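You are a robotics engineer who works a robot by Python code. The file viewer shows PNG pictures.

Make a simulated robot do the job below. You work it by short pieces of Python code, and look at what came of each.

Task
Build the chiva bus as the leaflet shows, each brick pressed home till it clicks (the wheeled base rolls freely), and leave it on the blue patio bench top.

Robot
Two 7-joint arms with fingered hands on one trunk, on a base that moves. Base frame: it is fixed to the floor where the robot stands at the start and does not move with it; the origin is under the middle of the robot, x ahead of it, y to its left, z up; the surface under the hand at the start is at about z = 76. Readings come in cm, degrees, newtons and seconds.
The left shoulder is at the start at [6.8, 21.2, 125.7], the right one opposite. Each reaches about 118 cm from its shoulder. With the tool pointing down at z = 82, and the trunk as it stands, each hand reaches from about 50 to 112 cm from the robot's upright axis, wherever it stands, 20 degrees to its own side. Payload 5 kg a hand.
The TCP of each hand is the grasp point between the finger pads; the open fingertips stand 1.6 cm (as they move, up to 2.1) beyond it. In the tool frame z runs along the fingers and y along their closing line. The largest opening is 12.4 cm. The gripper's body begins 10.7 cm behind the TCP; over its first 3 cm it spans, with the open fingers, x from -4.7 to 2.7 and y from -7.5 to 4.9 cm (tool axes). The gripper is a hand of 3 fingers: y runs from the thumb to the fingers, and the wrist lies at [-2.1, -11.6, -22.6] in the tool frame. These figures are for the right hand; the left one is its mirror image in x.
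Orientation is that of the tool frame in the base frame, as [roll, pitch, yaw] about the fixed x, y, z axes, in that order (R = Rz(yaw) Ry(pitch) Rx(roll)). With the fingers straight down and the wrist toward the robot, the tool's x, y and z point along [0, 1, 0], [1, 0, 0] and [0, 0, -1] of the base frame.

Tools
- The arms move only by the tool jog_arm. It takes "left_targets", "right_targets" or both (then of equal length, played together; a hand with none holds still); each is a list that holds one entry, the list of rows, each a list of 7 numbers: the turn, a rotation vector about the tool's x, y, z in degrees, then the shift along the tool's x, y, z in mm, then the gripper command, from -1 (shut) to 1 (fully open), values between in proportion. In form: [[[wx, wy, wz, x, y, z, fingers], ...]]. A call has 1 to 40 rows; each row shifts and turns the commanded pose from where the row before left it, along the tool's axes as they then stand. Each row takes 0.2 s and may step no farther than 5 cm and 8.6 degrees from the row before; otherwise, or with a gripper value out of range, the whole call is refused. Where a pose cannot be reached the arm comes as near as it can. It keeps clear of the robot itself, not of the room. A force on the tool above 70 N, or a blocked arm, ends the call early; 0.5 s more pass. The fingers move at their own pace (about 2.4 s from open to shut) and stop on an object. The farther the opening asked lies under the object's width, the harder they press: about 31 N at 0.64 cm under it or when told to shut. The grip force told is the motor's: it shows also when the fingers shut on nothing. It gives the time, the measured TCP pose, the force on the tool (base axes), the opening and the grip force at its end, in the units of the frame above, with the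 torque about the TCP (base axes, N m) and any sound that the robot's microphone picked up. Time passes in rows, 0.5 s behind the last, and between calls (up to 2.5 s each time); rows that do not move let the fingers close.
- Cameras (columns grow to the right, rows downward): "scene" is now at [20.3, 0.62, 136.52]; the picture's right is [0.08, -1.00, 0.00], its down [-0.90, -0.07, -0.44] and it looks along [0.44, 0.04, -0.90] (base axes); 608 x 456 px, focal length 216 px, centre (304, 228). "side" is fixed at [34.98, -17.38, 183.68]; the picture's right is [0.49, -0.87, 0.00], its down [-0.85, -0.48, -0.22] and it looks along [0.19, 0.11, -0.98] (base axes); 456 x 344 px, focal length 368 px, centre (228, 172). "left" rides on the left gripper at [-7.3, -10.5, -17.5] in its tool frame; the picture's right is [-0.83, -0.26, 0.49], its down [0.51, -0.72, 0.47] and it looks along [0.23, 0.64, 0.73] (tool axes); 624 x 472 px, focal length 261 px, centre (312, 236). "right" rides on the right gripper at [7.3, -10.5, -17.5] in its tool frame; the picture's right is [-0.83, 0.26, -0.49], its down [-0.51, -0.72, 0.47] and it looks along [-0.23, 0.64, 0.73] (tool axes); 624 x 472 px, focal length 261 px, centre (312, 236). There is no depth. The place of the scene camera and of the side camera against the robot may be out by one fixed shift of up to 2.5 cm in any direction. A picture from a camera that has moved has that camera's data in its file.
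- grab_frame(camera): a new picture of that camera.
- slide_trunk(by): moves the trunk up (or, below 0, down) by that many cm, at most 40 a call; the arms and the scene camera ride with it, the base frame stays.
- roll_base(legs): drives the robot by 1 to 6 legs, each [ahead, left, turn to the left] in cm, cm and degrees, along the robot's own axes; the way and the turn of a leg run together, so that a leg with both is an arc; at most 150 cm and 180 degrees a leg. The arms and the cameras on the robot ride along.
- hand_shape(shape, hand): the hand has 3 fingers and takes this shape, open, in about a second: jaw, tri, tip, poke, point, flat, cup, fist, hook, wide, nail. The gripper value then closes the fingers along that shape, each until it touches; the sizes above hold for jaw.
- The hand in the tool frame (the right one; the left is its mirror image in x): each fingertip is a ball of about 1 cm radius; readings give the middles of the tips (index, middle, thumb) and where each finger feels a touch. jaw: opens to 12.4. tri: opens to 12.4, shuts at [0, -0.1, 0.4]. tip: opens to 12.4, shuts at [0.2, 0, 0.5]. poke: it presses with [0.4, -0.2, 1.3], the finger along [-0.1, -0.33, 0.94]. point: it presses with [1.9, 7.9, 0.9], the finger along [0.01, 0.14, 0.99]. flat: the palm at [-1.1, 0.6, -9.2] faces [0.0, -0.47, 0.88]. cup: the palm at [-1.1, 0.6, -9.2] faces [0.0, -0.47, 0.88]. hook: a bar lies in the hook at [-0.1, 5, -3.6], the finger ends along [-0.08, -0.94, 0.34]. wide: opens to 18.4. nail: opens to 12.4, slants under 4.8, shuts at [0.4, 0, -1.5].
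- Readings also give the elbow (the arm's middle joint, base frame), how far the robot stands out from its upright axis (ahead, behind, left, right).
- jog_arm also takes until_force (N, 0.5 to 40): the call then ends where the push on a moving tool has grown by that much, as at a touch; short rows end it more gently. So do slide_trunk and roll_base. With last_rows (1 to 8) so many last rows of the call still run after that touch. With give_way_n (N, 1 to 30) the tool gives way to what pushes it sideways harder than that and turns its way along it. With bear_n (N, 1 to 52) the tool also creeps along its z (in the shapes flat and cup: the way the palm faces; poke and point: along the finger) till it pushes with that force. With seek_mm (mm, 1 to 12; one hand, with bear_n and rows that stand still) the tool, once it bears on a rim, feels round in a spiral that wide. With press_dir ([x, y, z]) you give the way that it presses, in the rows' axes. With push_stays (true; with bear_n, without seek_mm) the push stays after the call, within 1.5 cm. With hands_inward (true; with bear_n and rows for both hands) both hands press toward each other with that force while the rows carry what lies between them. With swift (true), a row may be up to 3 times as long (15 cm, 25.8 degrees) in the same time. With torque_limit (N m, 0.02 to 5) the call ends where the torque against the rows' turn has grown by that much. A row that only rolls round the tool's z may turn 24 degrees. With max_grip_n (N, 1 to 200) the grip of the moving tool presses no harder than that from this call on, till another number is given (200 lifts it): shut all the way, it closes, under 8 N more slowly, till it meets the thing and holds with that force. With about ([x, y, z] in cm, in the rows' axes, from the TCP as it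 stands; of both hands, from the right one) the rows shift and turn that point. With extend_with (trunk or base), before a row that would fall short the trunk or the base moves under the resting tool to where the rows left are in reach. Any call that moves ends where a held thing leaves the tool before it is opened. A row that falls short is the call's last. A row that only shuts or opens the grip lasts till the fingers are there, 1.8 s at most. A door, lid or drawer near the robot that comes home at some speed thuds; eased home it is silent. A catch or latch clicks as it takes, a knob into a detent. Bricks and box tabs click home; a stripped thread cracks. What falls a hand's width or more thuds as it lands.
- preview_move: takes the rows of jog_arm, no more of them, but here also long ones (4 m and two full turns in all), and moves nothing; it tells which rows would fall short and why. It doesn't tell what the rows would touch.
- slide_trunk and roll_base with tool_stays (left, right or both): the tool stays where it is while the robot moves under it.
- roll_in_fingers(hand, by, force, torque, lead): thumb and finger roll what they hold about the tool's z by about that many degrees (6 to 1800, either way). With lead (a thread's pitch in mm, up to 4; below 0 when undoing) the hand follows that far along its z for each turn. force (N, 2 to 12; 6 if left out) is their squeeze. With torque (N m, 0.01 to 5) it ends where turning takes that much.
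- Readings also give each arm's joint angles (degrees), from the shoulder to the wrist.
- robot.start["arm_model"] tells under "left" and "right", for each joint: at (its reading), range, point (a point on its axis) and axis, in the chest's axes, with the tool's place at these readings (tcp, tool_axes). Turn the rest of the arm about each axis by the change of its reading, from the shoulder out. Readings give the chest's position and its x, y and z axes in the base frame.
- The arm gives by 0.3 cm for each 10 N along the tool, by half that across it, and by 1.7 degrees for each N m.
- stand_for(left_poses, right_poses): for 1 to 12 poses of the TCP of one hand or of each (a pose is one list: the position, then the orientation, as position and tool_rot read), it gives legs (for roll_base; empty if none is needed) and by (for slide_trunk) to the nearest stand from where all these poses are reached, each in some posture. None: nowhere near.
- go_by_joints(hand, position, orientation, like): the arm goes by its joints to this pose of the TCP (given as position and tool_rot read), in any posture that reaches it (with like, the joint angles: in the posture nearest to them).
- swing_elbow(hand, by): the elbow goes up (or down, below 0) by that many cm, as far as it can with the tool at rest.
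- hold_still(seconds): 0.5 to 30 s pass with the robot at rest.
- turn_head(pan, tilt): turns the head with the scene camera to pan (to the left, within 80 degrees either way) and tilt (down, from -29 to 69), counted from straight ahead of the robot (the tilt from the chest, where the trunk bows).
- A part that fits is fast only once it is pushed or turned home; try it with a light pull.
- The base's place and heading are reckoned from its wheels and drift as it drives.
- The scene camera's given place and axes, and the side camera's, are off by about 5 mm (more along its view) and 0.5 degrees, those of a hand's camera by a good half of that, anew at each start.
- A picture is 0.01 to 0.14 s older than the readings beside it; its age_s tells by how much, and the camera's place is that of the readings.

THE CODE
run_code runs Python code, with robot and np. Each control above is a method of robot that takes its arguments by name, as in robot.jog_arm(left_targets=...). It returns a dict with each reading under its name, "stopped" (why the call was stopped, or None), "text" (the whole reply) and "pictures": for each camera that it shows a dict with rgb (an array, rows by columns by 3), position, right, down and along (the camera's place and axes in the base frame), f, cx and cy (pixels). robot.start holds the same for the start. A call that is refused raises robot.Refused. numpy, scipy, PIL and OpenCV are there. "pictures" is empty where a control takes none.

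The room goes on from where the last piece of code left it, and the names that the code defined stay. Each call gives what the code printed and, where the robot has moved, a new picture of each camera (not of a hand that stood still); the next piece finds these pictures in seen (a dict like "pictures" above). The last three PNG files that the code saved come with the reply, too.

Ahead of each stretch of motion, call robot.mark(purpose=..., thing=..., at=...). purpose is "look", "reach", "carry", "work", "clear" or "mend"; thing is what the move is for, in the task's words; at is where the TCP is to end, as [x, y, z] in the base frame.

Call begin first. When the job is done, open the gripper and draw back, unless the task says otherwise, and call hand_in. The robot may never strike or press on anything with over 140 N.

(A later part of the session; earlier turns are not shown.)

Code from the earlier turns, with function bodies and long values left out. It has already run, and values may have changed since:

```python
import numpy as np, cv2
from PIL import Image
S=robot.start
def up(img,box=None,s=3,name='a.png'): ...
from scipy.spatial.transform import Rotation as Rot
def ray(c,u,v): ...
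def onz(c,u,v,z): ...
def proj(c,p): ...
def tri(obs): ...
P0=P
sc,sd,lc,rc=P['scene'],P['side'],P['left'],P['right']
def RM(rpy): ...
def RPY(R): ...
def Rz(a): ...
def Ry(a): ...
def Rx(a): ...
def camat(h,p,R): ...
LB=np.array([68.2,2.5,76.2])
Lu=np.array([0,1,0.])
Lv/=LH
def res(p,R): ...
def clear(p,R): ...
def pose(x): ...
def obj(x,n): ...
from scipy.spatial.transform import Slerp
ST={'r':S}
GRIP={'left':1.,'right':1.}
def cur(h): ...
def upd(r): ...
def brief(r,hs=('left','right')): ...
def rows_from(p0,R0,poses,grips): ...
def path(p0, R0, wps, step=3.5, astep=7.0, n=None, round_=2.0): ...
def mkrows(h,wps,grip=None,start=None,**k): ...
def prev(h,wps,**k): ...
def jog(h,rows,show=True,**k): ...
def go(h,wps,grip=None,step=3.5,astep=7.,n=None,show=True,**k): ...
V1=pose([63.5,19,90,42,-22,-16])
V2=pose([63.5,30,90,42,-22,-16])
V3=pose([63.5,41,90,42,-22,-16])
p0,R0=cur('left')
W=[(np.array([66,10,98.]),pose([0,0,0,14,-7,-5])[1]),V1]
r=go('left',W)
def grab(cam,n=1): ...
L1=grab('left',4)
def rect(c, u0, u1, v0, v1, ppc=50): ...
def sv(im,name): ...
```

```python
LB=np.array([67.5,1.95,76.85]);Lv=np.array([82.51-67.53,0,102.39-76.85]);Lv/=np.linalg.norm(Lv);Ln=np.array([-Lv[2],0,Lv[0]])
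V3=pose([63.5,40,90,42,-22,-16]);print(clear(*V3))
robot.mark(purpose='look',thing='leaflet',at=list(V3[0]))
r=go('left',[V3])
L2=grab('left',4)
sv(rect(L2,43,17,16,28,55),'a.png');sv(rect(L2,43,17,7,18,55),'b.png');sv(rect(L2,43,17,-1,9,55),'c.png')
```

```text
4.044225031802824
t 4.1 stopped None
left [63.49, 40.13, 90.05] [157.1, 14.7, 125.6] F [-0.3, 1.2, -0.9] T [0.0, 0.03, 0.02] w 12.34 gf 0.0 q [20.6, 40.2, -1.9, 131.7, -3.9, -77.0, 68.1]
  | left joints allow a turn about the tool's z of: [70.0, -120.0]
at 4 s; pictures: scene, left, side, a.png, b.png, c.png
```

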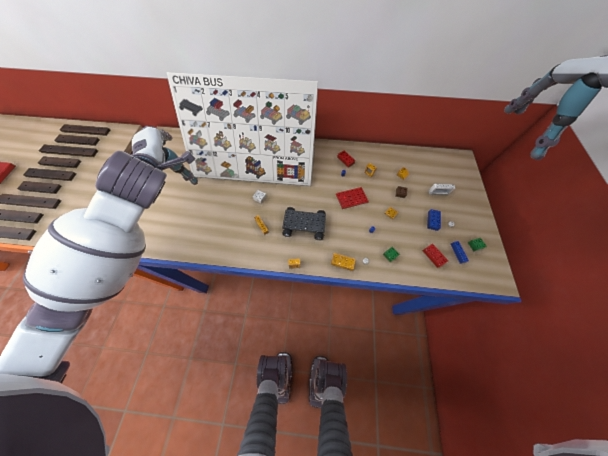

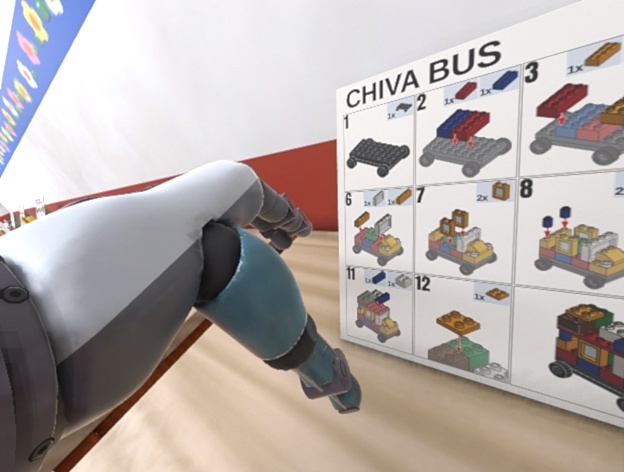

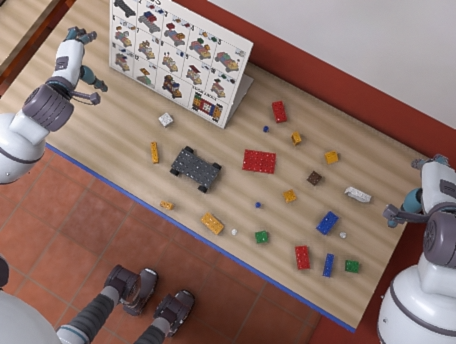

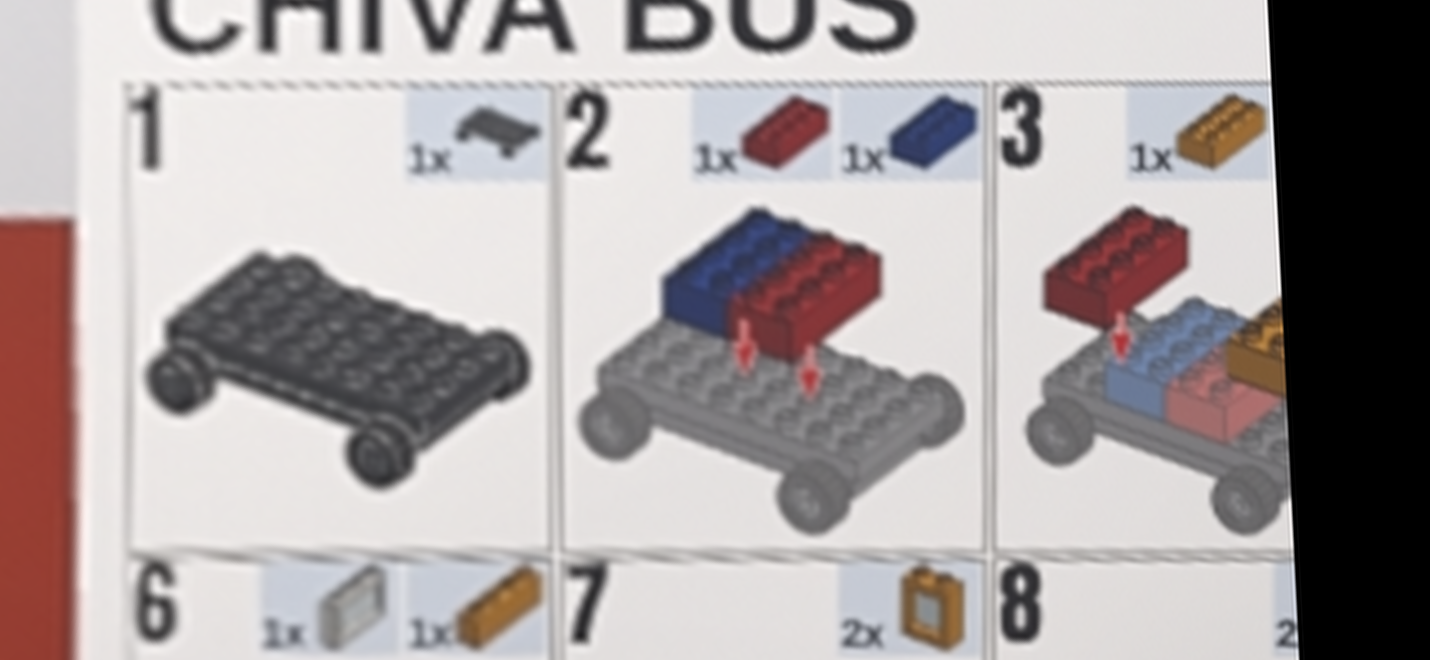

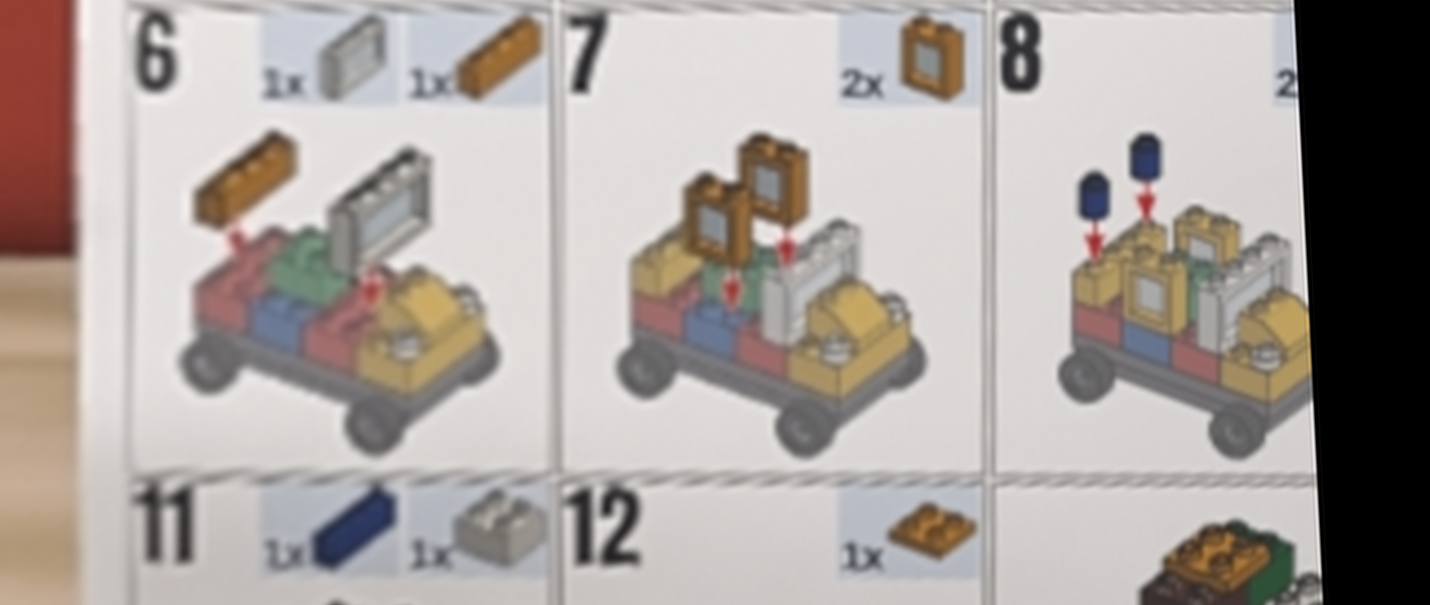

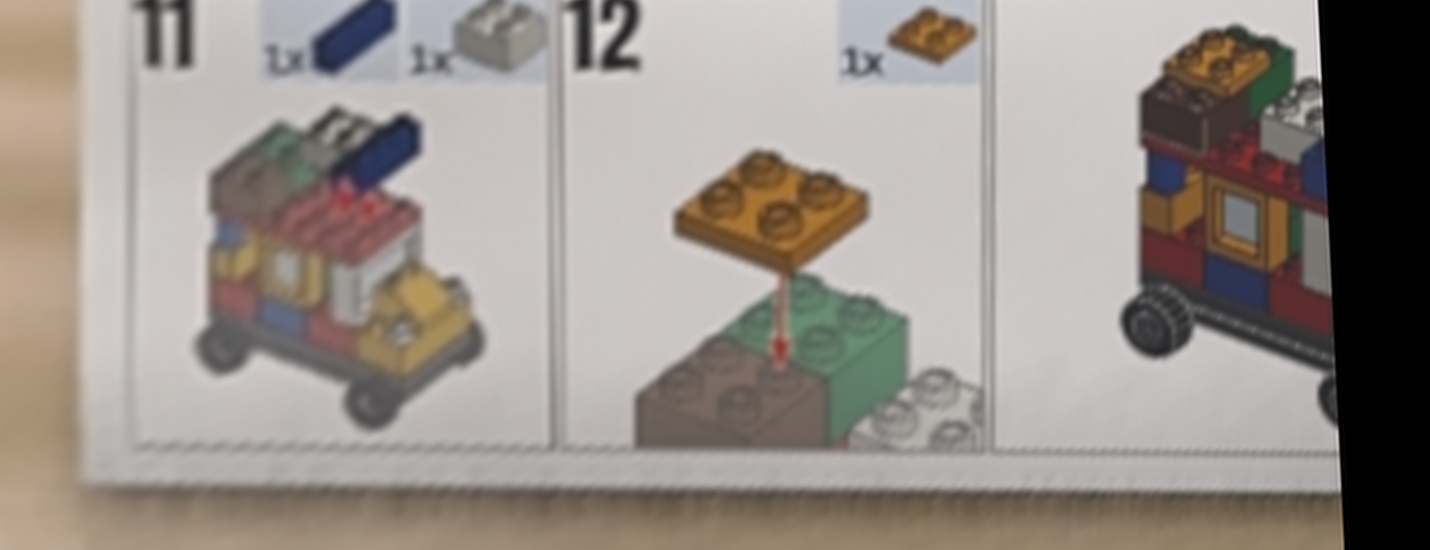

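```python
a=rect(L1,8.9,0.9,17.3,26,110);b=rect(L2,24.8,16.8,17.3,26,110)
sv(np.hstack([a,rect(L1,16.8,8.8,17.3,26,110)]),'a.png')
a=rect(L2,41,33,8.8,17,110);b=rect(L2,33,25,8.8,17,110)
sv(np.hstack([a,b]),'b.png')
a=rect(L2,25,17,8.8,17,110);b=rect(L1,23,15,0.6,8.8,110)
n=min(len(a),len(b));sv(np.hstack([a[:n],b[:n]]),'c.png')
print(ST['r']['left_elbow'])
```

```text
[7.32, 52.0, 88.87]
at 4 s; pictures: a.png, b.png, c.png
```

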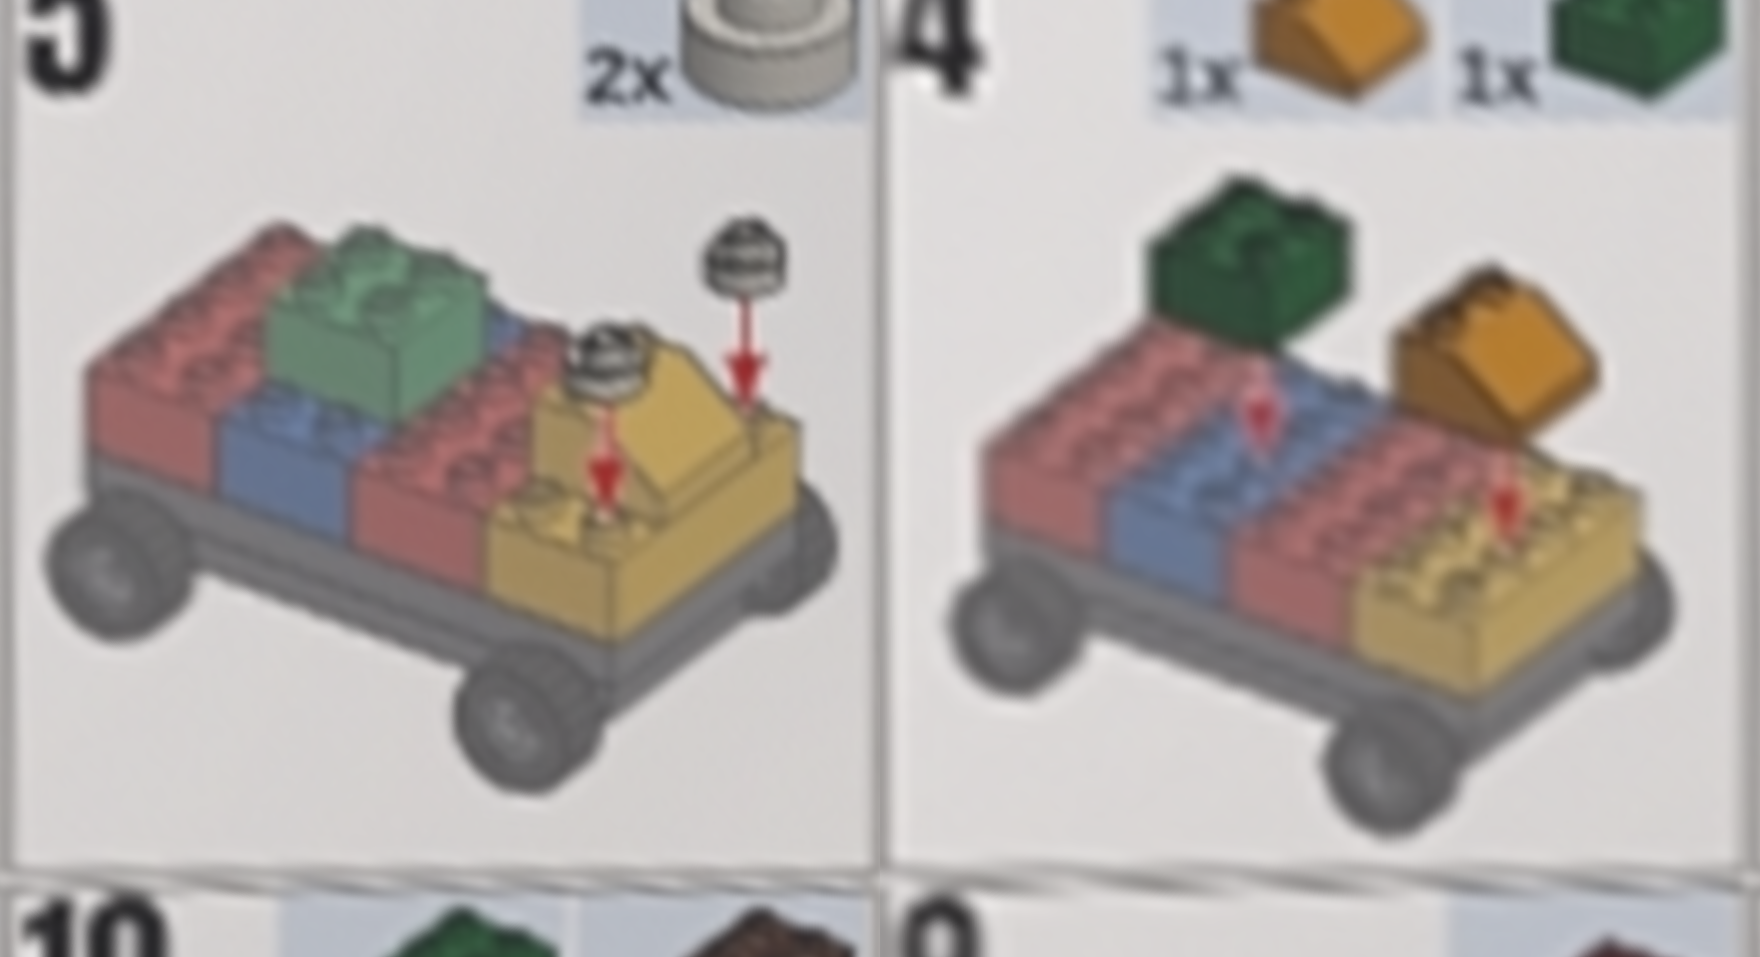

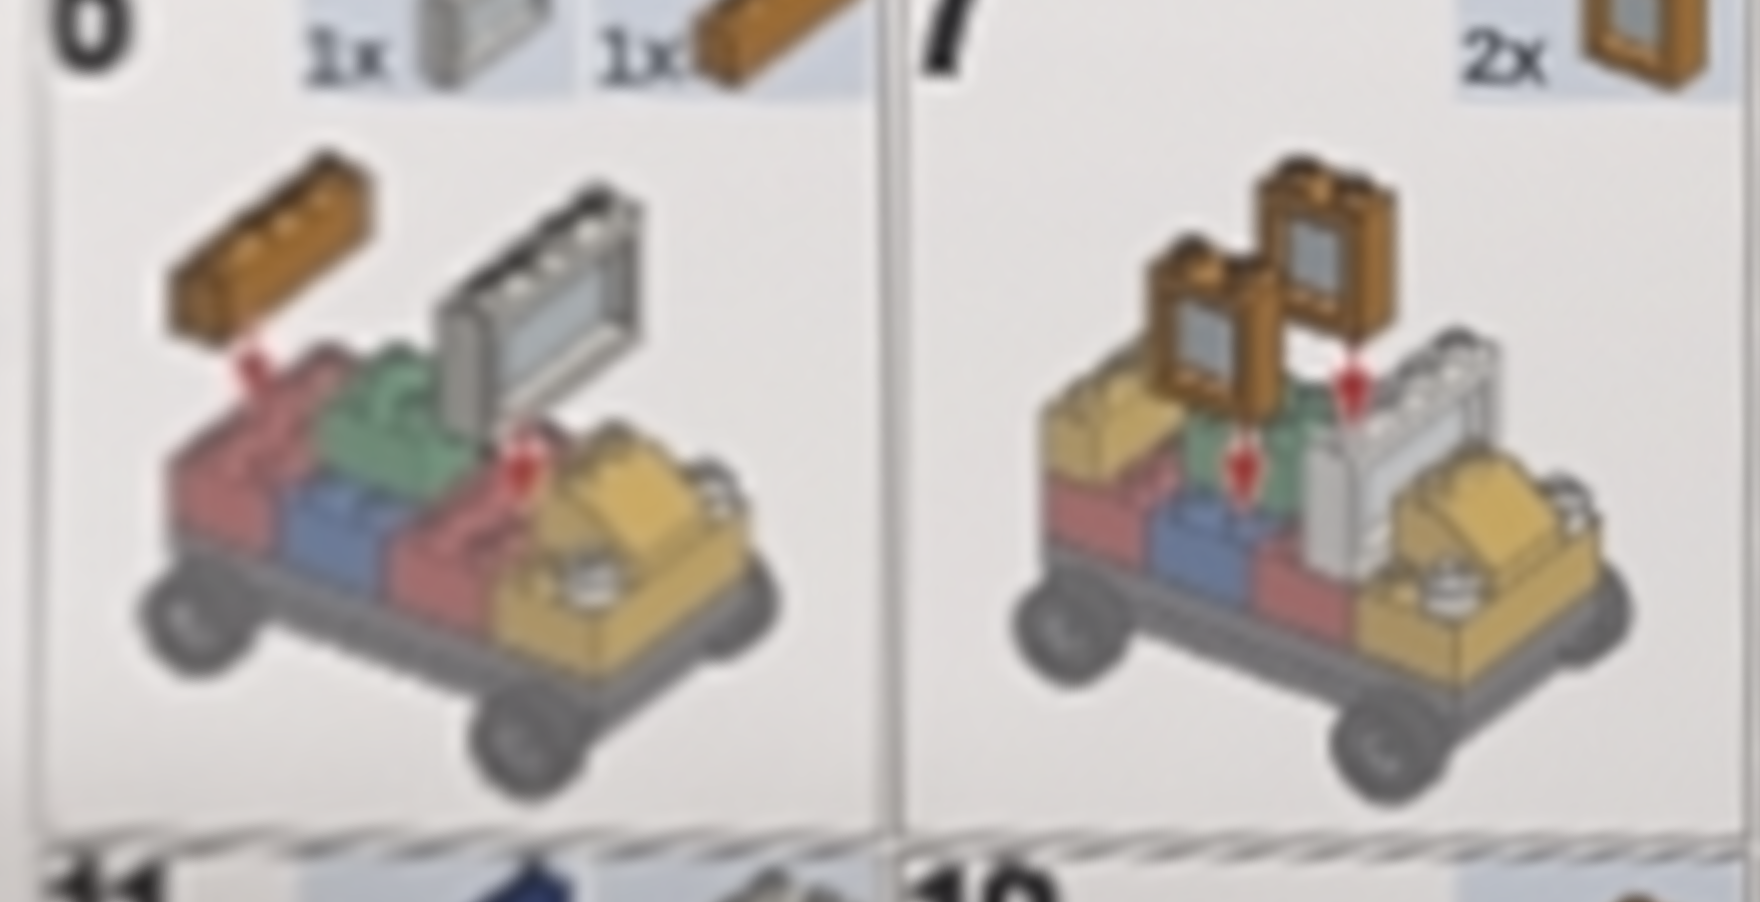

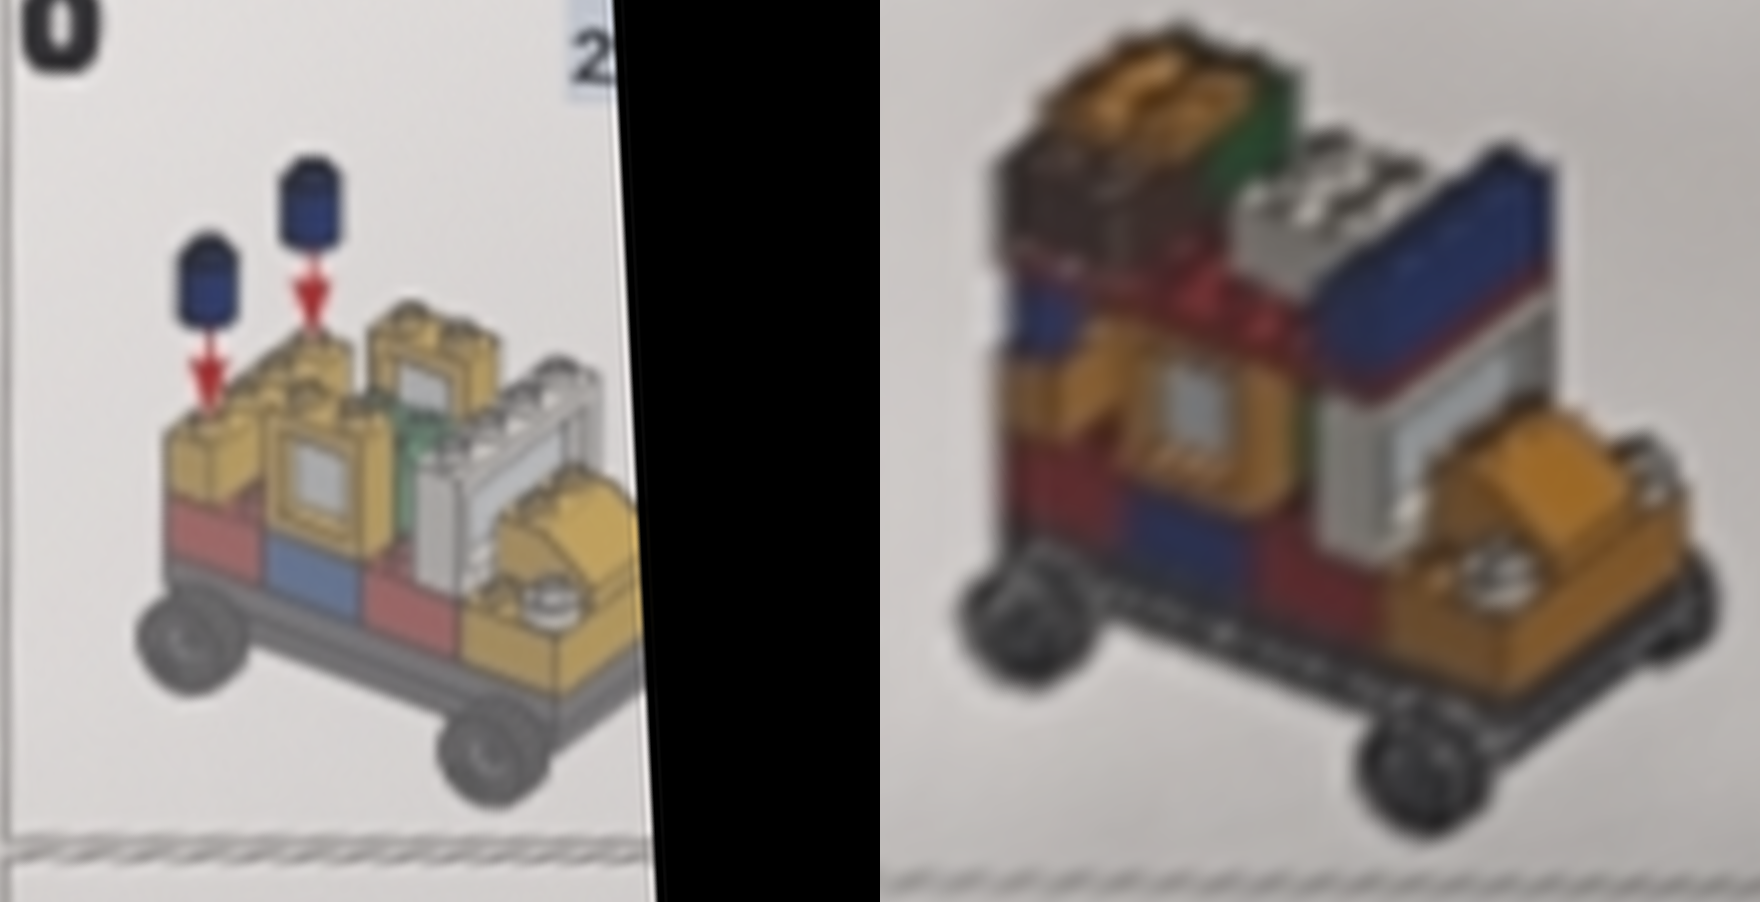

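```python
src=r'''
import numpy as np, cv2
from scipy.ndimage import map_coordinates, gaussian_filter
from scipy.optimize import least_squares
U=1.6;HB=1.92;HPL=0.64;SR=0.48;SH=0.34;GAP=0.01
class Shape:
    # convex solids as half spaces, edges as (point,tangent,kind)
    def __init__(s): s.sol=[];s.E=[];s.cyl=[]
    def line(s,a,b,kind=0,d=0.2):
        a=np.array(a,float);b=np.array(b,float);L=np.linalg.norm(b-a);n=max(1,int(L/d))
        for t in (np.arange(n)+.5)/n:
            if n>4 and (t*L<.12 or (1-t)*L<.12): continue
            s.E.append([*(a+t*(b-a)),*((b-a)/L),kind])
    def circ(s,c,r,kind=1,n=14):
        for a in np.arange(n)*2*np.pi/n: s.E.append([c[0]+r*np.cos(a),c[1]+r*np.sin(a),c[2],-np.sin(a),np.cos(a),0,kind])
    def box(s,lo,hi,edges=True,bottom=True):
        s.sol.append((np.vstack([np.eye(3),-np.eye(3)]),np.r_[hi,-np.array(lo)]))
        if not edges: return
        c=[(lo[0],lo[1]),(hi[0],lo[1]),(hi[0],hi[1]),(lo[0],hi[1])]
        for i in range(4):
            a,b=c[i],c[(i+1)%4]
            s.line((*a,hi[2]),(*b,hi[2]));s.line((*a,lo[2]),(*a,hi[2]))
            if bottom: s.line((*a,lo[2]),(*b,lo[2]),2)
    def prism(s,c,r,z0,z1,n=12):
        a=np.arange(n)*2*np.pi/n;N=np.c_[np.cos(a),np.sin(a),0*a]
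        s.sol.append((np.vstack([N,[0,0,1],[0,0,-1]]),np.r_[N@np.array([c[0],c[1],0])+r*np.cos(np.pi/n),z1,-z0]))
    def stud(s,x,y,z):
        s.prism((x,y),SR,z,z+SH,8);s.circ((x,y,z+SH),SR)
    def done(s): s.E=np.array(s.E);return s
def brick(nx,ny,h):
    s=Shape();s.box((-nx*U/2+GAP,-ny*U/2+GAP,0),(nx*U/2-GAP,ny*U/2-GAP,h));s.studs=[]
    for i in range(nx):
        for j in range(ny): s.stud((i-(nx-1)/2)*U,(j-(ny-1)/2)*U,h);s.studs.append(((i-(nx-1)/2)*U,(j-(ny-1)/2)*U,h+SH))
    s.dim=(nx*U,ny*U,h);return s.done()
def roundp(h):
    s=Shape();r=U/2-GAP;s.prism((0,0),r,0,h,16);s.circ((0,0,h),r,0,24);s.circ((0,0,0),r,2,24);s.stud(0,0,h);s.cyl=[(r,0,h)];s.dim=(U,U,h);s.studs=[(0,0,h+SH)];return s.done()
def slope():
    s=Shape();w=U-GAP;l=0.4;n=np.array([HB-l,0,w]);n/=np.linalg.norm(n)
    s.sol.append((np.vstack([np.eye(3),-np.eye(3),n]),np.r_[w,w,HB,w,w,0,n@[0,0,HB]]))
    pr=[(-w,0),(w,0),(w,l),(0,HB),(-w,HB)]
    for i in range(5):
        a,b=pr[i],pr[(i+1)%5]
        s.line((a[0],-w,a[1]),(a[0],w,a[1]),2 if a[1]==0 else 0)
        for y in(-w,w): s.line((a[0],y,a[1]),(b[0],y,b[1]),2 if i==0 else 0)
    s.stud(-.8,-.8,HB);s.stud(-.8,.8,HB);s.dim=(3.2,3.2,HB);s.studs=[(-.8,-.8,HB+SH),(-.8,.8,HB+SH)];return s.done()
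def basep():
    # origin on the top face
    s=Shape();s.box((-6.39,-3.19,-HPL),(6.39,3.19,0),bottom=False);s.studs=[]
    for i in range(8):
        for j in range(4): s.stud((i-3.5)*U,(j-1.5)*U,0);s.studs.append(((i-3.5)*U,(j-1.5)*U,SH))
    s.dim=(12.8,6.4,0);return s.done()
def hits(o,Q,sol,eps=0.03):
    d=Q-o;L=np.linalg.norm(d,axis=1);occ=np.zeros(len(Q),bool)
    for N,b in sol:
        num=(b-0.015-N@o)[None];den=d@N.T
        with np.errstate(divide='ignore',invalid='ignore'): t=num/den
        t0=np.where(den<0,t,-np.inf).max(1);t1=np.where(den>0,t,np.inf).min(1)
        occ|=(t0<t1)&(t0<1-eps/L)&(t1>0)
    return occ
def TT(p,R):
    T=np.eye(4);T[:3,:3]=R;T[:3,3]=p;return T
def inv(T): return np.linalg.inv(T)
def ap(T,Q): return np.asarray(Q)@T[:3,:3].T+T[:3,3]
def pj(c,p):
    p=np.asarray(p,float)-np.array(c['position']);z=p@np.array(c['along'])
    return np.stack([c['cx']+c['f']*(p@np.array(c['right']))/z,c['cy']+c['f']*(p@np.array(c['down']))/z],-1)
def samples(c,sh,T,others=(),kinds=(0,1,2),selfocc=True):
    o=ap(inv(T),np.array(c['position']));E=sh.E
    for r,z0,z1 in sh.cyl:
        a=np.arctan2(o[1],o[0]);da=np.arccos(min(1,r/np.hypot(o[0],o[1])))
        E=np.vstack([E]+[[r*np.cos(a+k*da),r*np.sin(a+k*da),z,0,0,1,0] for k in(-1,1) for z in np.arange(z0+.1,z1,.15)])
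    E=E[np.isin(E[:,6],kinds)]
    ok=~hits(o,E[:,:3],sh.sol);E=E[ok]
    Q=ap(T,E[:,:3]);ok=np.ones(len(E),bool)
    for s2,T2 in others:
        I=inv(T2);ok&=~hits(ap(I,np.array(c['position'])),ap(I,Q),s2.sol)
    q=pj(c,Q);H,W=c['rgb'].shape[:2]
    ok&=(q[:,0]>4)&(q[:,0]<W-4)&(q[:,1]>4)&(q[:,1]<H-4)&((Q-c['position'])@c['along']>1)
    if c.get('mask') is not None:
        qi=np.clip(q,0,[W-1,H-1]).astype(int);ok&=c['mask'][qi[:,1],qi[:,0]]==0
    return E[ok]
def grads(c,sig):
    k=('g',sig)
    if k not in c:
        im=np.sqrt(np.clip(c['rgb'].astype(np.float32),0,255)+8)*16
        c[k]=(np.stack([gaussian_filter(im[...,i],sig,order=(0,1)) for i in range(3)]),np.stack([gaussian_filter(im[...,i],sig,order=(1,0)) for i in range(3)]))
    return c[k]
def gmag(c,q,n,sig):
    gx,gy=grads(c,sig);co=[q[...,1]-.5,q[...,0]-.5];o=0
    for i in range(3):
        o=o+(map_coordinates(gx[i],co,order=1,mode='nearest')*n[...,0]+map_coordinates(gy[i],co,order=1,mode='nearest')*n[...,1])**2
    return np.sqrt(o)
def qn(c,E,T):
    q=pj(c,ap(T,E[:,:3]));t=pj(c,ap(T,E[:,:3]+.01*E[:,3:6]))-q;t/=np.linalg.norm(t,axis=1)[:,None]+1e-12
    return q,np.c_[-t[:,1],t[:,0]]
def match(c,E,T,rng,sig=0.7,thr=2.5):
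    q,n=qn(c,E,T);s=np.arange(-rng-.25,rng+.26,.25)
    g=gmag(c,q[:,None]+s[None,:,None]*n[:,None],np.repeat(n[:,None],len(s),1),sig)
    pk=(g[:,1:-1]>=g[:,:-2])&(g[:,1:-1]>g[:,2:])
    sc=g[:,1:-1]*pk*np.exp(-.5*(s[1:-1]/(rng*.8))**2)
    i=sc.argmax(1)+1;k=np.arange(len(E));a,b,d=g[k,i-1],g[k,i],g[k,i+1]
    off=s[i]+.25*np.clip(.5*(a-d)/(a-2*b+d-1e-9),-.5,.5)
    w=np.where((sc.max(1)>0)&(b>thr),np.minimum(1,b/12),0)
    w=w*np.where(E[:,6]==2,.6,1)*np.where(E[:,6]==1,.6,1)
    return q+off[:,None]*n,n,w
def score(c,E,T,sig):
    q,n=qn(c,E,T);return np.sqrt(gmag(c,q,n,sig)).mean()
def fit(items,x0,sig0=None,rngs=(3,2,1.5,1.2,1.2),kinds=(0,1,2),info=False):
    # items(x)-> list of (cam,shape,T,others)
    x=np.array(x0,float);x0=x.copy()
    for rng in rngs:
        M=[]
        for c,sh,T,ot in items(x):
            E=samples(c,sh,T,ot,kinds)
            M.append((E,)+match(c,E,T,rng) if len(E) else None)
        def f(y):
            r=[]
            for (c,sh,T,ot),m in zip(items(y),M):
                if m is None: continue
                E,q,n,w=m;r.append(((pj(c,ap(T,E[:,:3]))-q)*n).sum(1))
            return np.concatenate(r)
        w=np.concatenate([m[3] for m in M if m is not None])
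        for it in range(4):
            r=f(x);J=np.stack([(f(x+1e-4*e)-r)/1e-4 for e in np.eye(len(x))],1)
            ww=w/(1+(r/(.3*rng))**2)/1.0
            A=J.T@(J*ww[:,None]);b=J.T@(r*ww)
            Pm=np.diag(1/np.array(sig0 if sig0 is not None else [100.]*len(x))**2)
            x=x-np.linalg.solve(A+Pm,b+Pm@(x-x0))
    r=f(x);st=dict(rms=round(float(np.sqrt((ww*r*r).sum()/max(ww.sum(),1e-9))),2),n=len(r),inl=round(float(((abs(r)<.7)&(w>0)).mean()),2),sd=np.sqrt(np.diag(np.linalg.inv(A+Pm))).round(3))
    return x,st
def overlay(c,objs,s=6,pad=14,box=None,gain=1.,occ=()):
    pts=[]
    for i,(sh,T) in enumerate(objs):
        E=samples(c,sh,T,[o for j,o in enumerate(objs) if j!=i]+list(occ));pts.append(pj(c,ap(T,E[:,:3])))
    A=np.vstack(pts);H,W=c['rgb'].shape[:2]
    if box is None: box=(int(max(0,A[:,0].min()-pad)),int(max(0,A[:,1].min()-pad)),int(min(W,A[:,0].max()+pad)),int(min(H,A[:,1].max()+pad)))
    x0,y0,x1,y1=box
    im=cv2.resize(np.clip(255*(np.clip(c['rgb'][y0:y1,x0:x1],0,255)/255.)**(1/gain),0,255).astype(np.uint8),None,fx=s,fy=s,interpolation=cv2.INTER_CUBIC)
    for i,q in enumerate(pts):
        for u,v in q: cv2.circle(im,(int(((u-x0)*s-.5)*16),int(((v-y0)*s-.5)*16)),18,[(0,255,255),(255,0,255),(0,255,0)][i%3],-1,cv2.LINE_AA,4)
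    return im
'''
open('vis.py','w').write(src);exec(src)
SHP=dict(red1=brick(2,4,HB),red2=brick(2,4,HB),blue24=brick(2,4,HB),yel24=brick(2,4,HB),slope=slope(),green1=brick(2,2,HB),green2=brick(2,2,HB),
 wr1=roundp(HPL),wr2=roundp(HPL),screen=brick(1,4,2*HB),yel14=brick(1,4,HB),win1=brick(2,1,2*HB),win2=brick(2,1,2*HB),br1=roundp(HB),br2=roundp(HB),
 roof=brick(6,4,HPL),brown=brick(2,2,HB),blue14=brick(1,4,HB),white=brick(2,2,HB),yplate=brick(2,2,HPL),base=basep())
SD=grab('side',4);SC=grab('scene',4)
up(np.clip(SD['rgb'],0,255),(140,85,375,290),6,'a.png')
up(P0['right']['rgb'],(0,130,260,440),5,'b.png')
up(P0['left']['rgb'],(310,160,624,472),4,'c.png')
```

```text
at 4 s; pictures: a.png, b.png, c.png
```

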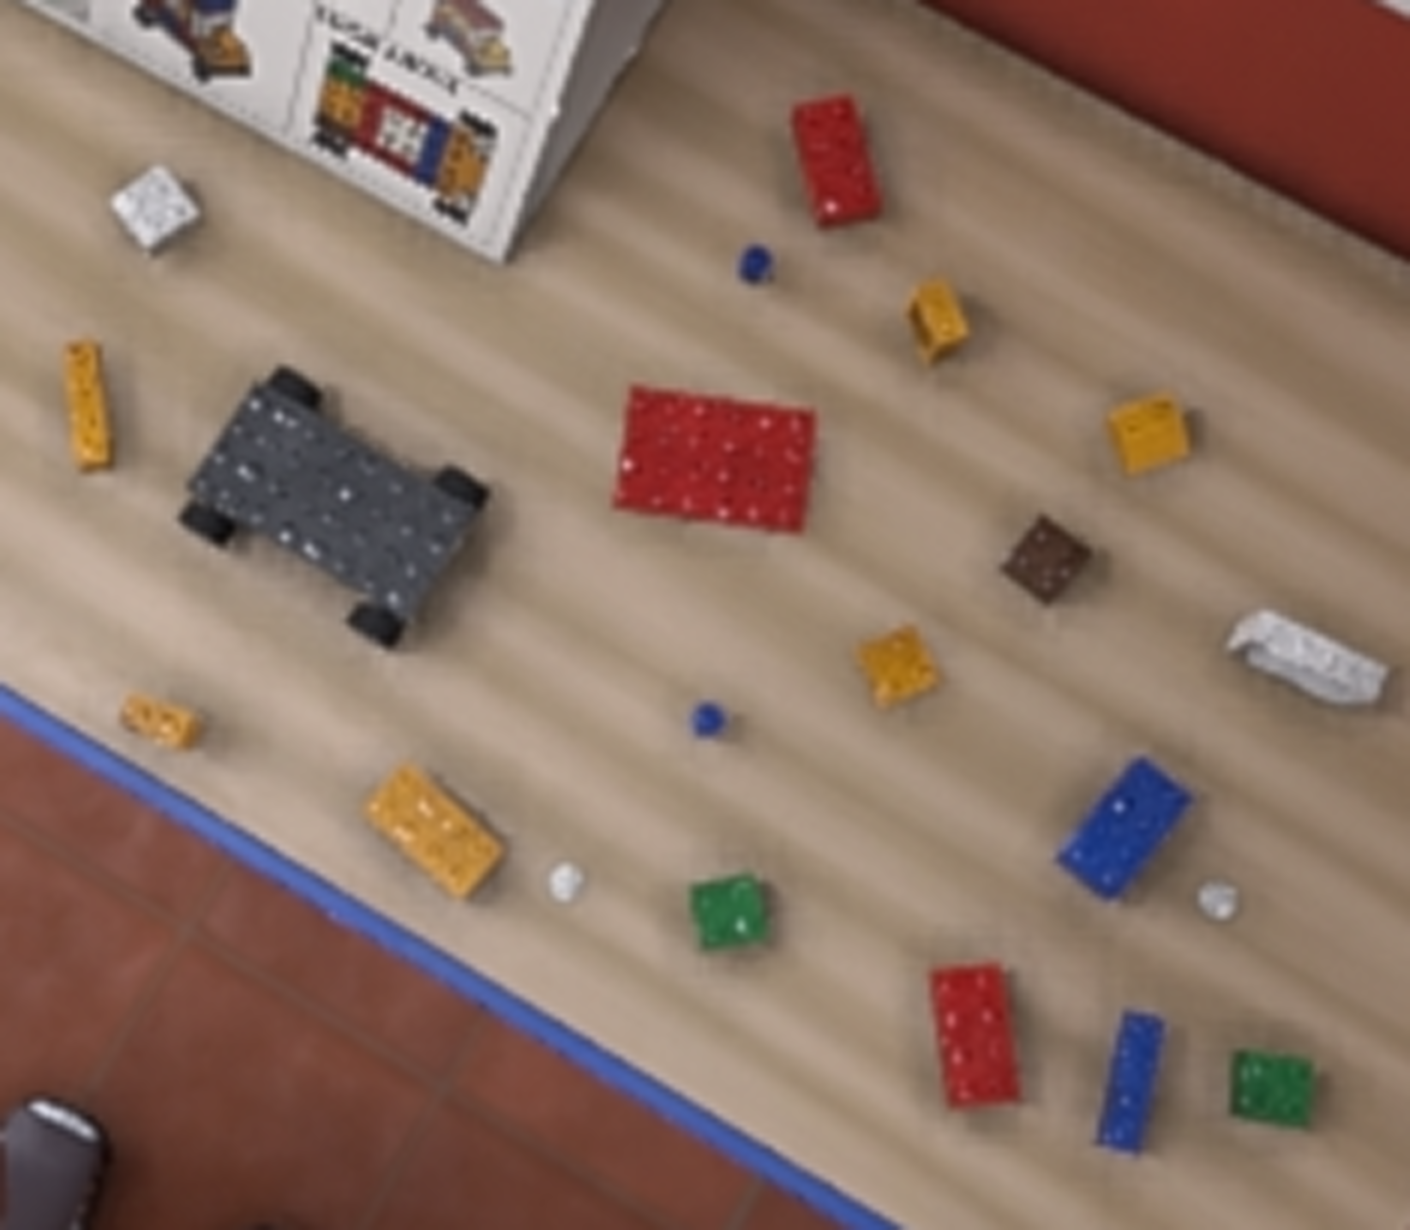

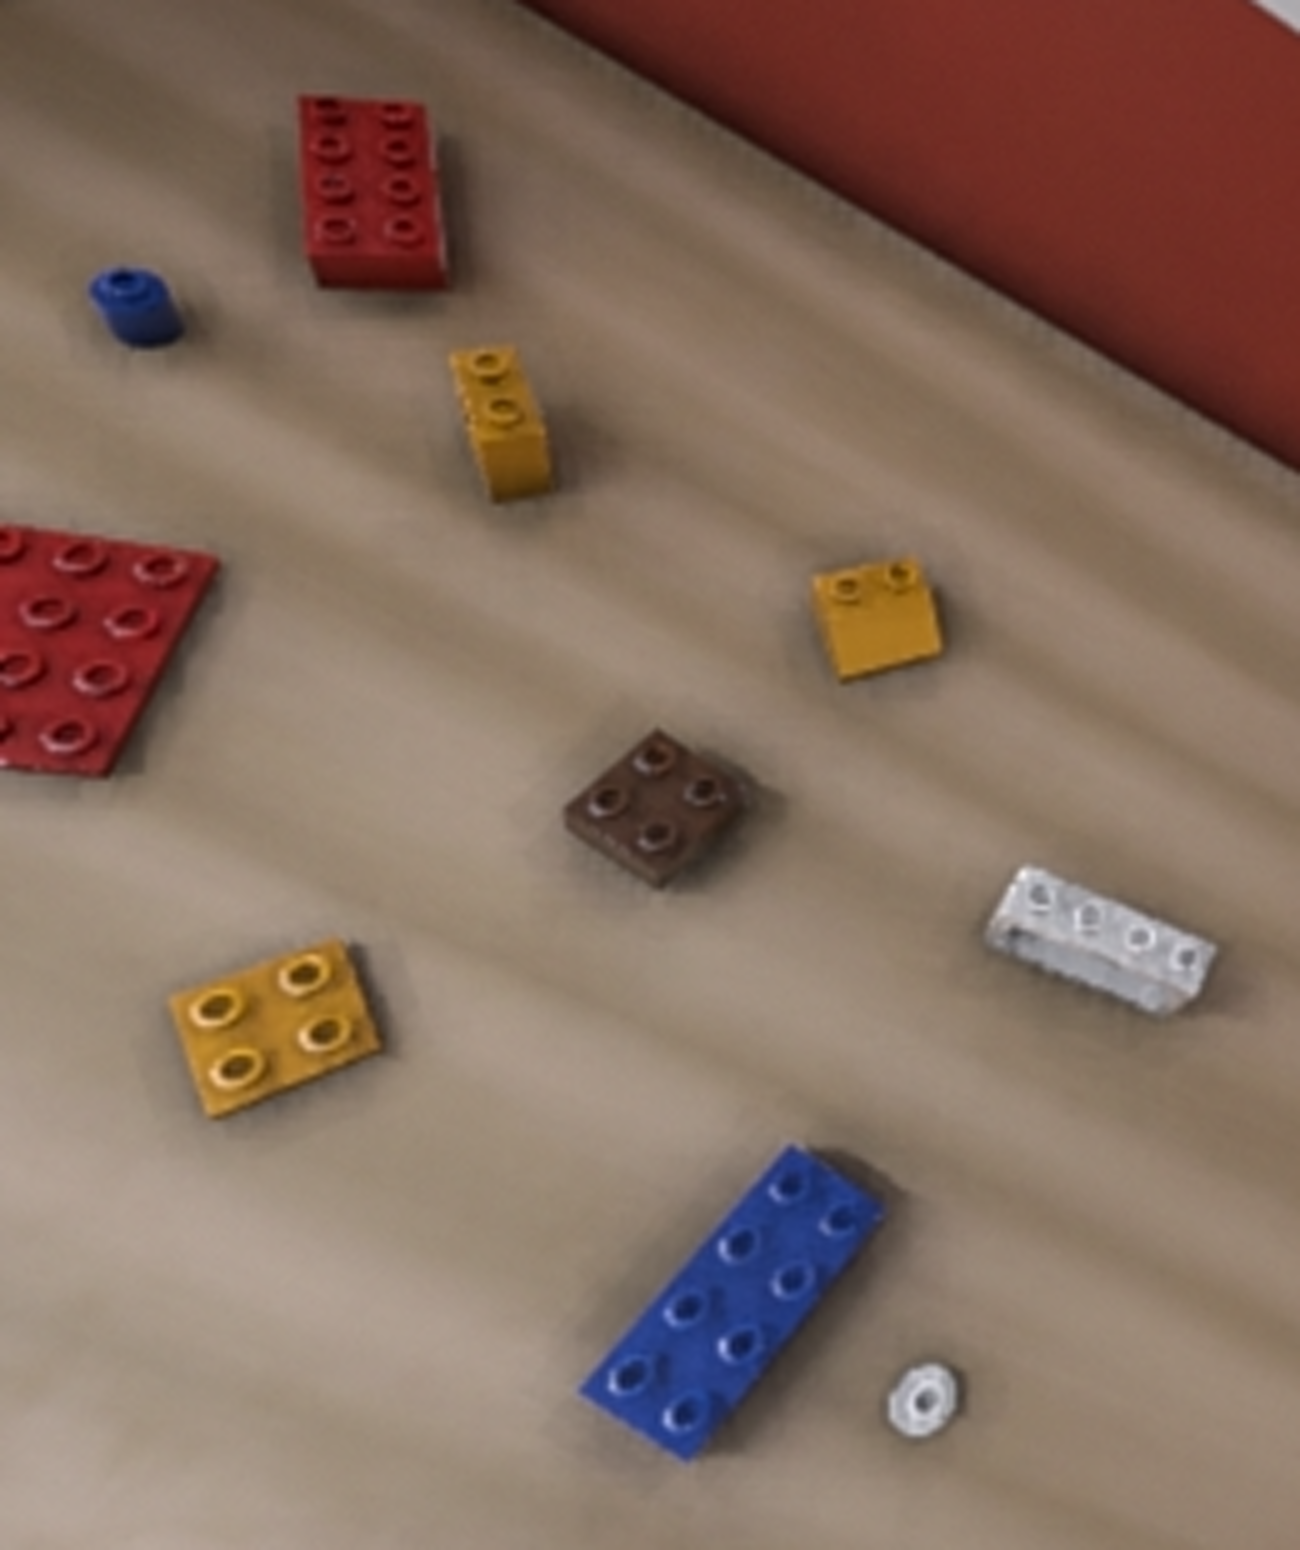

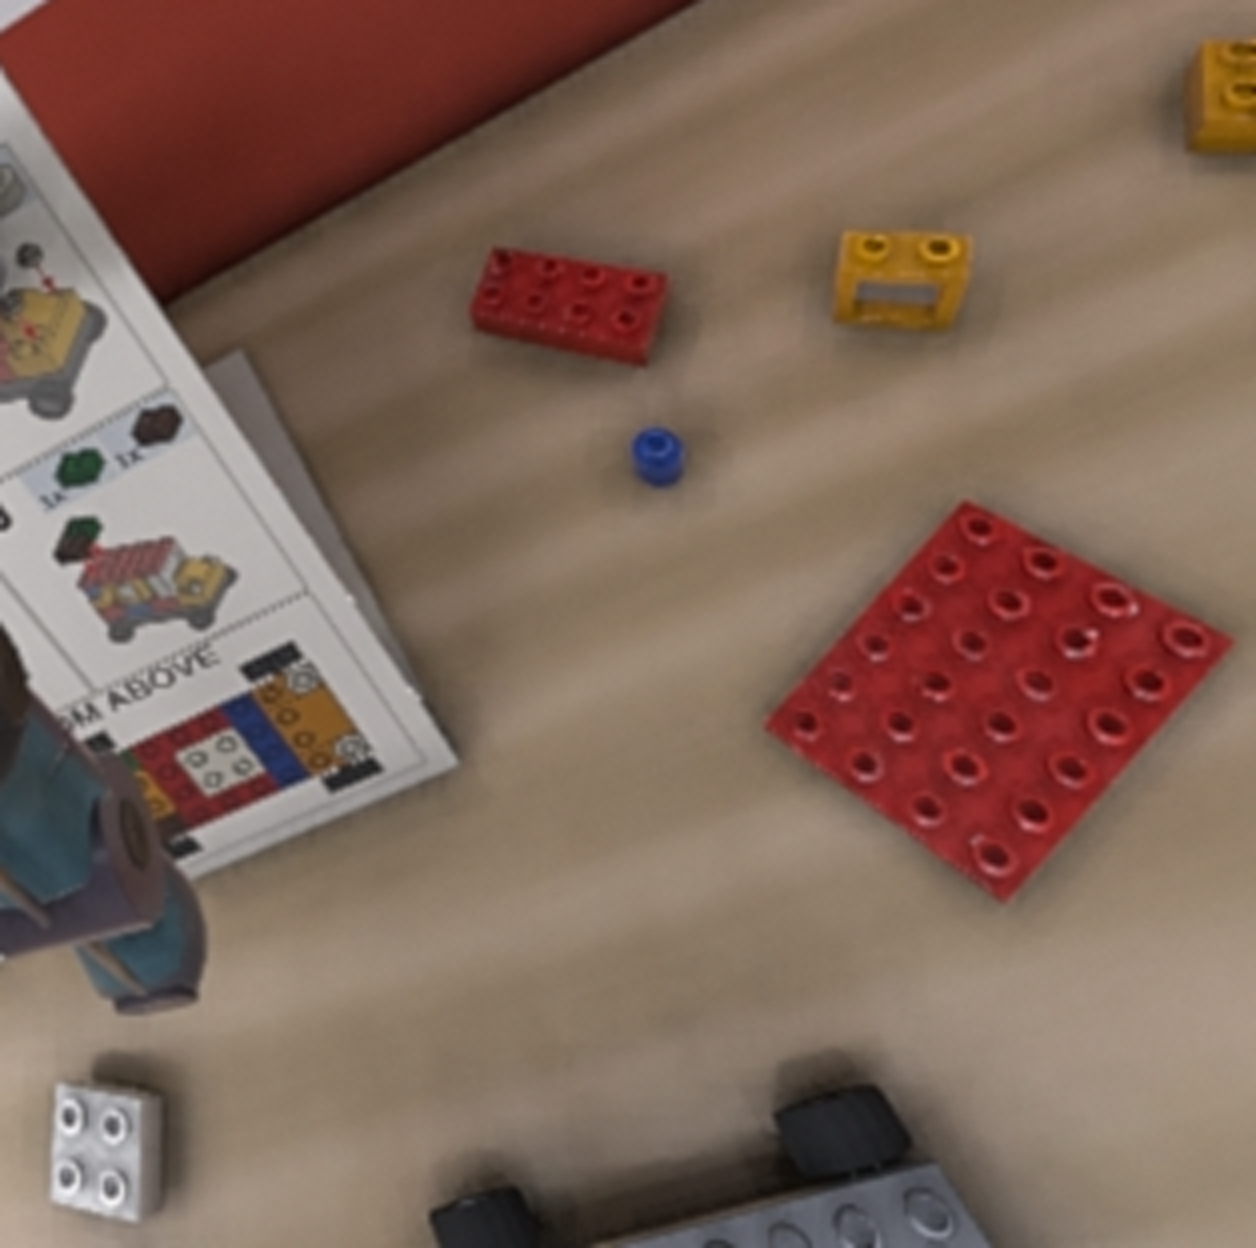

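```python
HBASE=3.04;ZT=76.0
# (centre px in a.png, px along the piece's local +x in a.png)
ini=dict(red1=((975,1035),(1045,1028)),red2=((836,158),(895,146)),blue24=((1125,828),(1175,868)),yel24=((435,830),(478,785)),slope=((1148,433),(1162,480)),
 green1=((730,911),(790,902)),green2=((1274,1089),(1345,1097)),wr1=((565,882),(600,882)),wr2=((1218,900),(1250,900)),screen=((1320,648),(1340,612)),yel14=((88,403),(130,398)),
 win1=((160,720),(210,738)),win2=((942,308),(965,355)),br1=((708,719),(740,719)),br2=((757,261),(790,261)),roof=((715,458),(808,470)),brown=((1047,558),(1082,588)),
 blue14=((1132,1082),(1175,1090)),white=((154,205),(185,238)),yplate=((898,665),(945,650)),base=((338,502),(450,572)))
def zof(n): return HBASE if n=='base' else 0
PO={}
for n,(a,b) in ini.items():
    z=75.+zof(n)+SHP[n].dim[2]
    p=onz(SD,140+a[0]/6,85+a[1]/6,z);q=onz(SD,140+b[0]/6,85+b[1]/6,z)
    PO[n]=np.array([p[0],p[1],np.degrees(np.arctan2(q[1]-p[1],q[0]-p[0]))])
def Tp(n,x,z=None): return TT([x[0],x[1],(ZT if z is None else z)+zof(n)],Rz(x[2]))
PS={}
for n in PO:
    x,st=fit(lambda x:[(SD,SHP[n],Tp(n,x,75.),())],PO[n],[1,1,10],rngs=(2,1.5,1.2),kinds=(0,2));PS[n]=x;print(n,x,st)
sv(overlay(SD,[(SHP[n],Tp(n,PS[n],75.)) for n in PS],6),'a.png')
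sv(overlay(P0['right'],[(SHP[n],Tp(n,PS[n])) for n in PS],4,box=(0,130,260,472)),'b.png')
sv(overlay(P0['left'],[(SHP[n],Tp(n,PS[n])) for n in PS],4,box=(310,160,624,472)),'c.png')
```

```text
red1 [ 44.63 -36.15 -54.7 ] {'rms': 0.3, 'n': 147, 'inl': 0.86, 'sd': array([0.04, 0.05, 1.3 ])}
red2 [ 80.32  -9.96 -50.69] {'rms': 0.34, 'n': 147, 'inl': 0.76, 'sd': array([0.07, 0.06, 1.28])}
blue24 [  56.87  -38.05 -101.77] {'rms': 0.31, 'n': 147, 'inl': 0.82, 'sd': array([0.07, 0.04, 1.1 ])}
yel24 [ 40.33  -9.11 -11.96] {'rms': 0.24, 'n': 148, 'inl': 0.87, 'sd': array([0.04, 0.06, 1.08])}
slope [  75.2   -30.12 -131.74] {'rms': 0.33, 'n': 102, 'inl': 0.51, 'sd': array([0.09, 0.07, 3.23])}
green1 [ 43.93 -23.36 -46.77] {'rms': 0.29, 'n': 100, 'inl': 0.8, 'sd': array([0.06, 0.06, 2.34])}
green2 [ 49.32 -49.56 -69.38] {'rms': 0.23, 'n': 100, 'inl': 0.92, 'sd': array([0.05, 0.06, 1.97])}
wr1 [ 41.4  -15.81 -60.46] {'rms': 0.3, 'n': 48, 'inl': 0.79, 'sd': array([ 0.08,  0.08, 10.  ])}
wr2 [ 56.18 -43.67 -60.45] {'rms': 0.21, 'n': 46, 'inl': 1.0, 'sd': array([ 0.07,  0.08, 10.  ])}
screen [ 68.5  -42.04   3.93] {'rms': 0.23, 'n': 153, 'inl': 0.9, 'sd': array([0.04, 0.06, 1.07])}
yel14 [ 50.15  16.51 -54.64] {'rms': 0.36, 'n': 123, 'inl': 0.75, 'sd': array([0.09, 0.08, 1.36])}
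win1 [ 38.2    4.86 -78.51] {'rms': 0.27, 'n': 105, 'inl': 0.95, 'sd': array([0.04, 0.09, 1.82])}
win2 [  74.8   -18.54 -135.19] {'rms': 0.29, 'n': 105, 'inl': 0.85, 'sd': array([0.09, 0.05, 2.62])}
br1 [ 51.52 -18.06 -60.44] {'rms': 0.37, 'n': 63, 'inl': 0.76, 'sd': array([ 0.09,  0.07, 10.  ])}
br2 [ 73.25  -9.06 -60.46] {'rms': 0.37, 'n': 63, 'inl': 0.57, 'sd': array([ 0.12,  0.08, 10.  ])}
roof [ 63.49 -12.15 -68.89] {'rms': 0.25, 'n': 232, 'inl': 0.96, 'sd': array([0.04, 0.04, 0.63])}
brown [ 66.93 -28.91 -99.92] {'rms': 0.21, 'n': 99, 'inl': 0.91, 'sd': array([0.07, 0.05, 2.15])}
blue14 [ 46.35 -43.65 -73.6 ] {'rms': 0.23, 'n': 123, 'inl': 0.76, 'sd': array([0.05, 0.05, 1.5 ])}
white [  60.75   19.16 -111.44] {'rms': 0.27, 'n': 99, 'inl': 0.86, 'sd': array([0.06, 0.07, 2.35])}
yplate [ 58.71 -24.91 -35.67] {'rms': 0.33, 'n': 88, 'inl': 0.81, 'sd': array([0.07, 0.07, 2.99])}
base [ 51.78   3.27 -91.91] {'rms': 0.33, 'n': 189, 'inl': 0.69, 'sd': array([0.04, 0.05, 0.58])}
at 4 s; pictures: a.png, b.png, c.png
```

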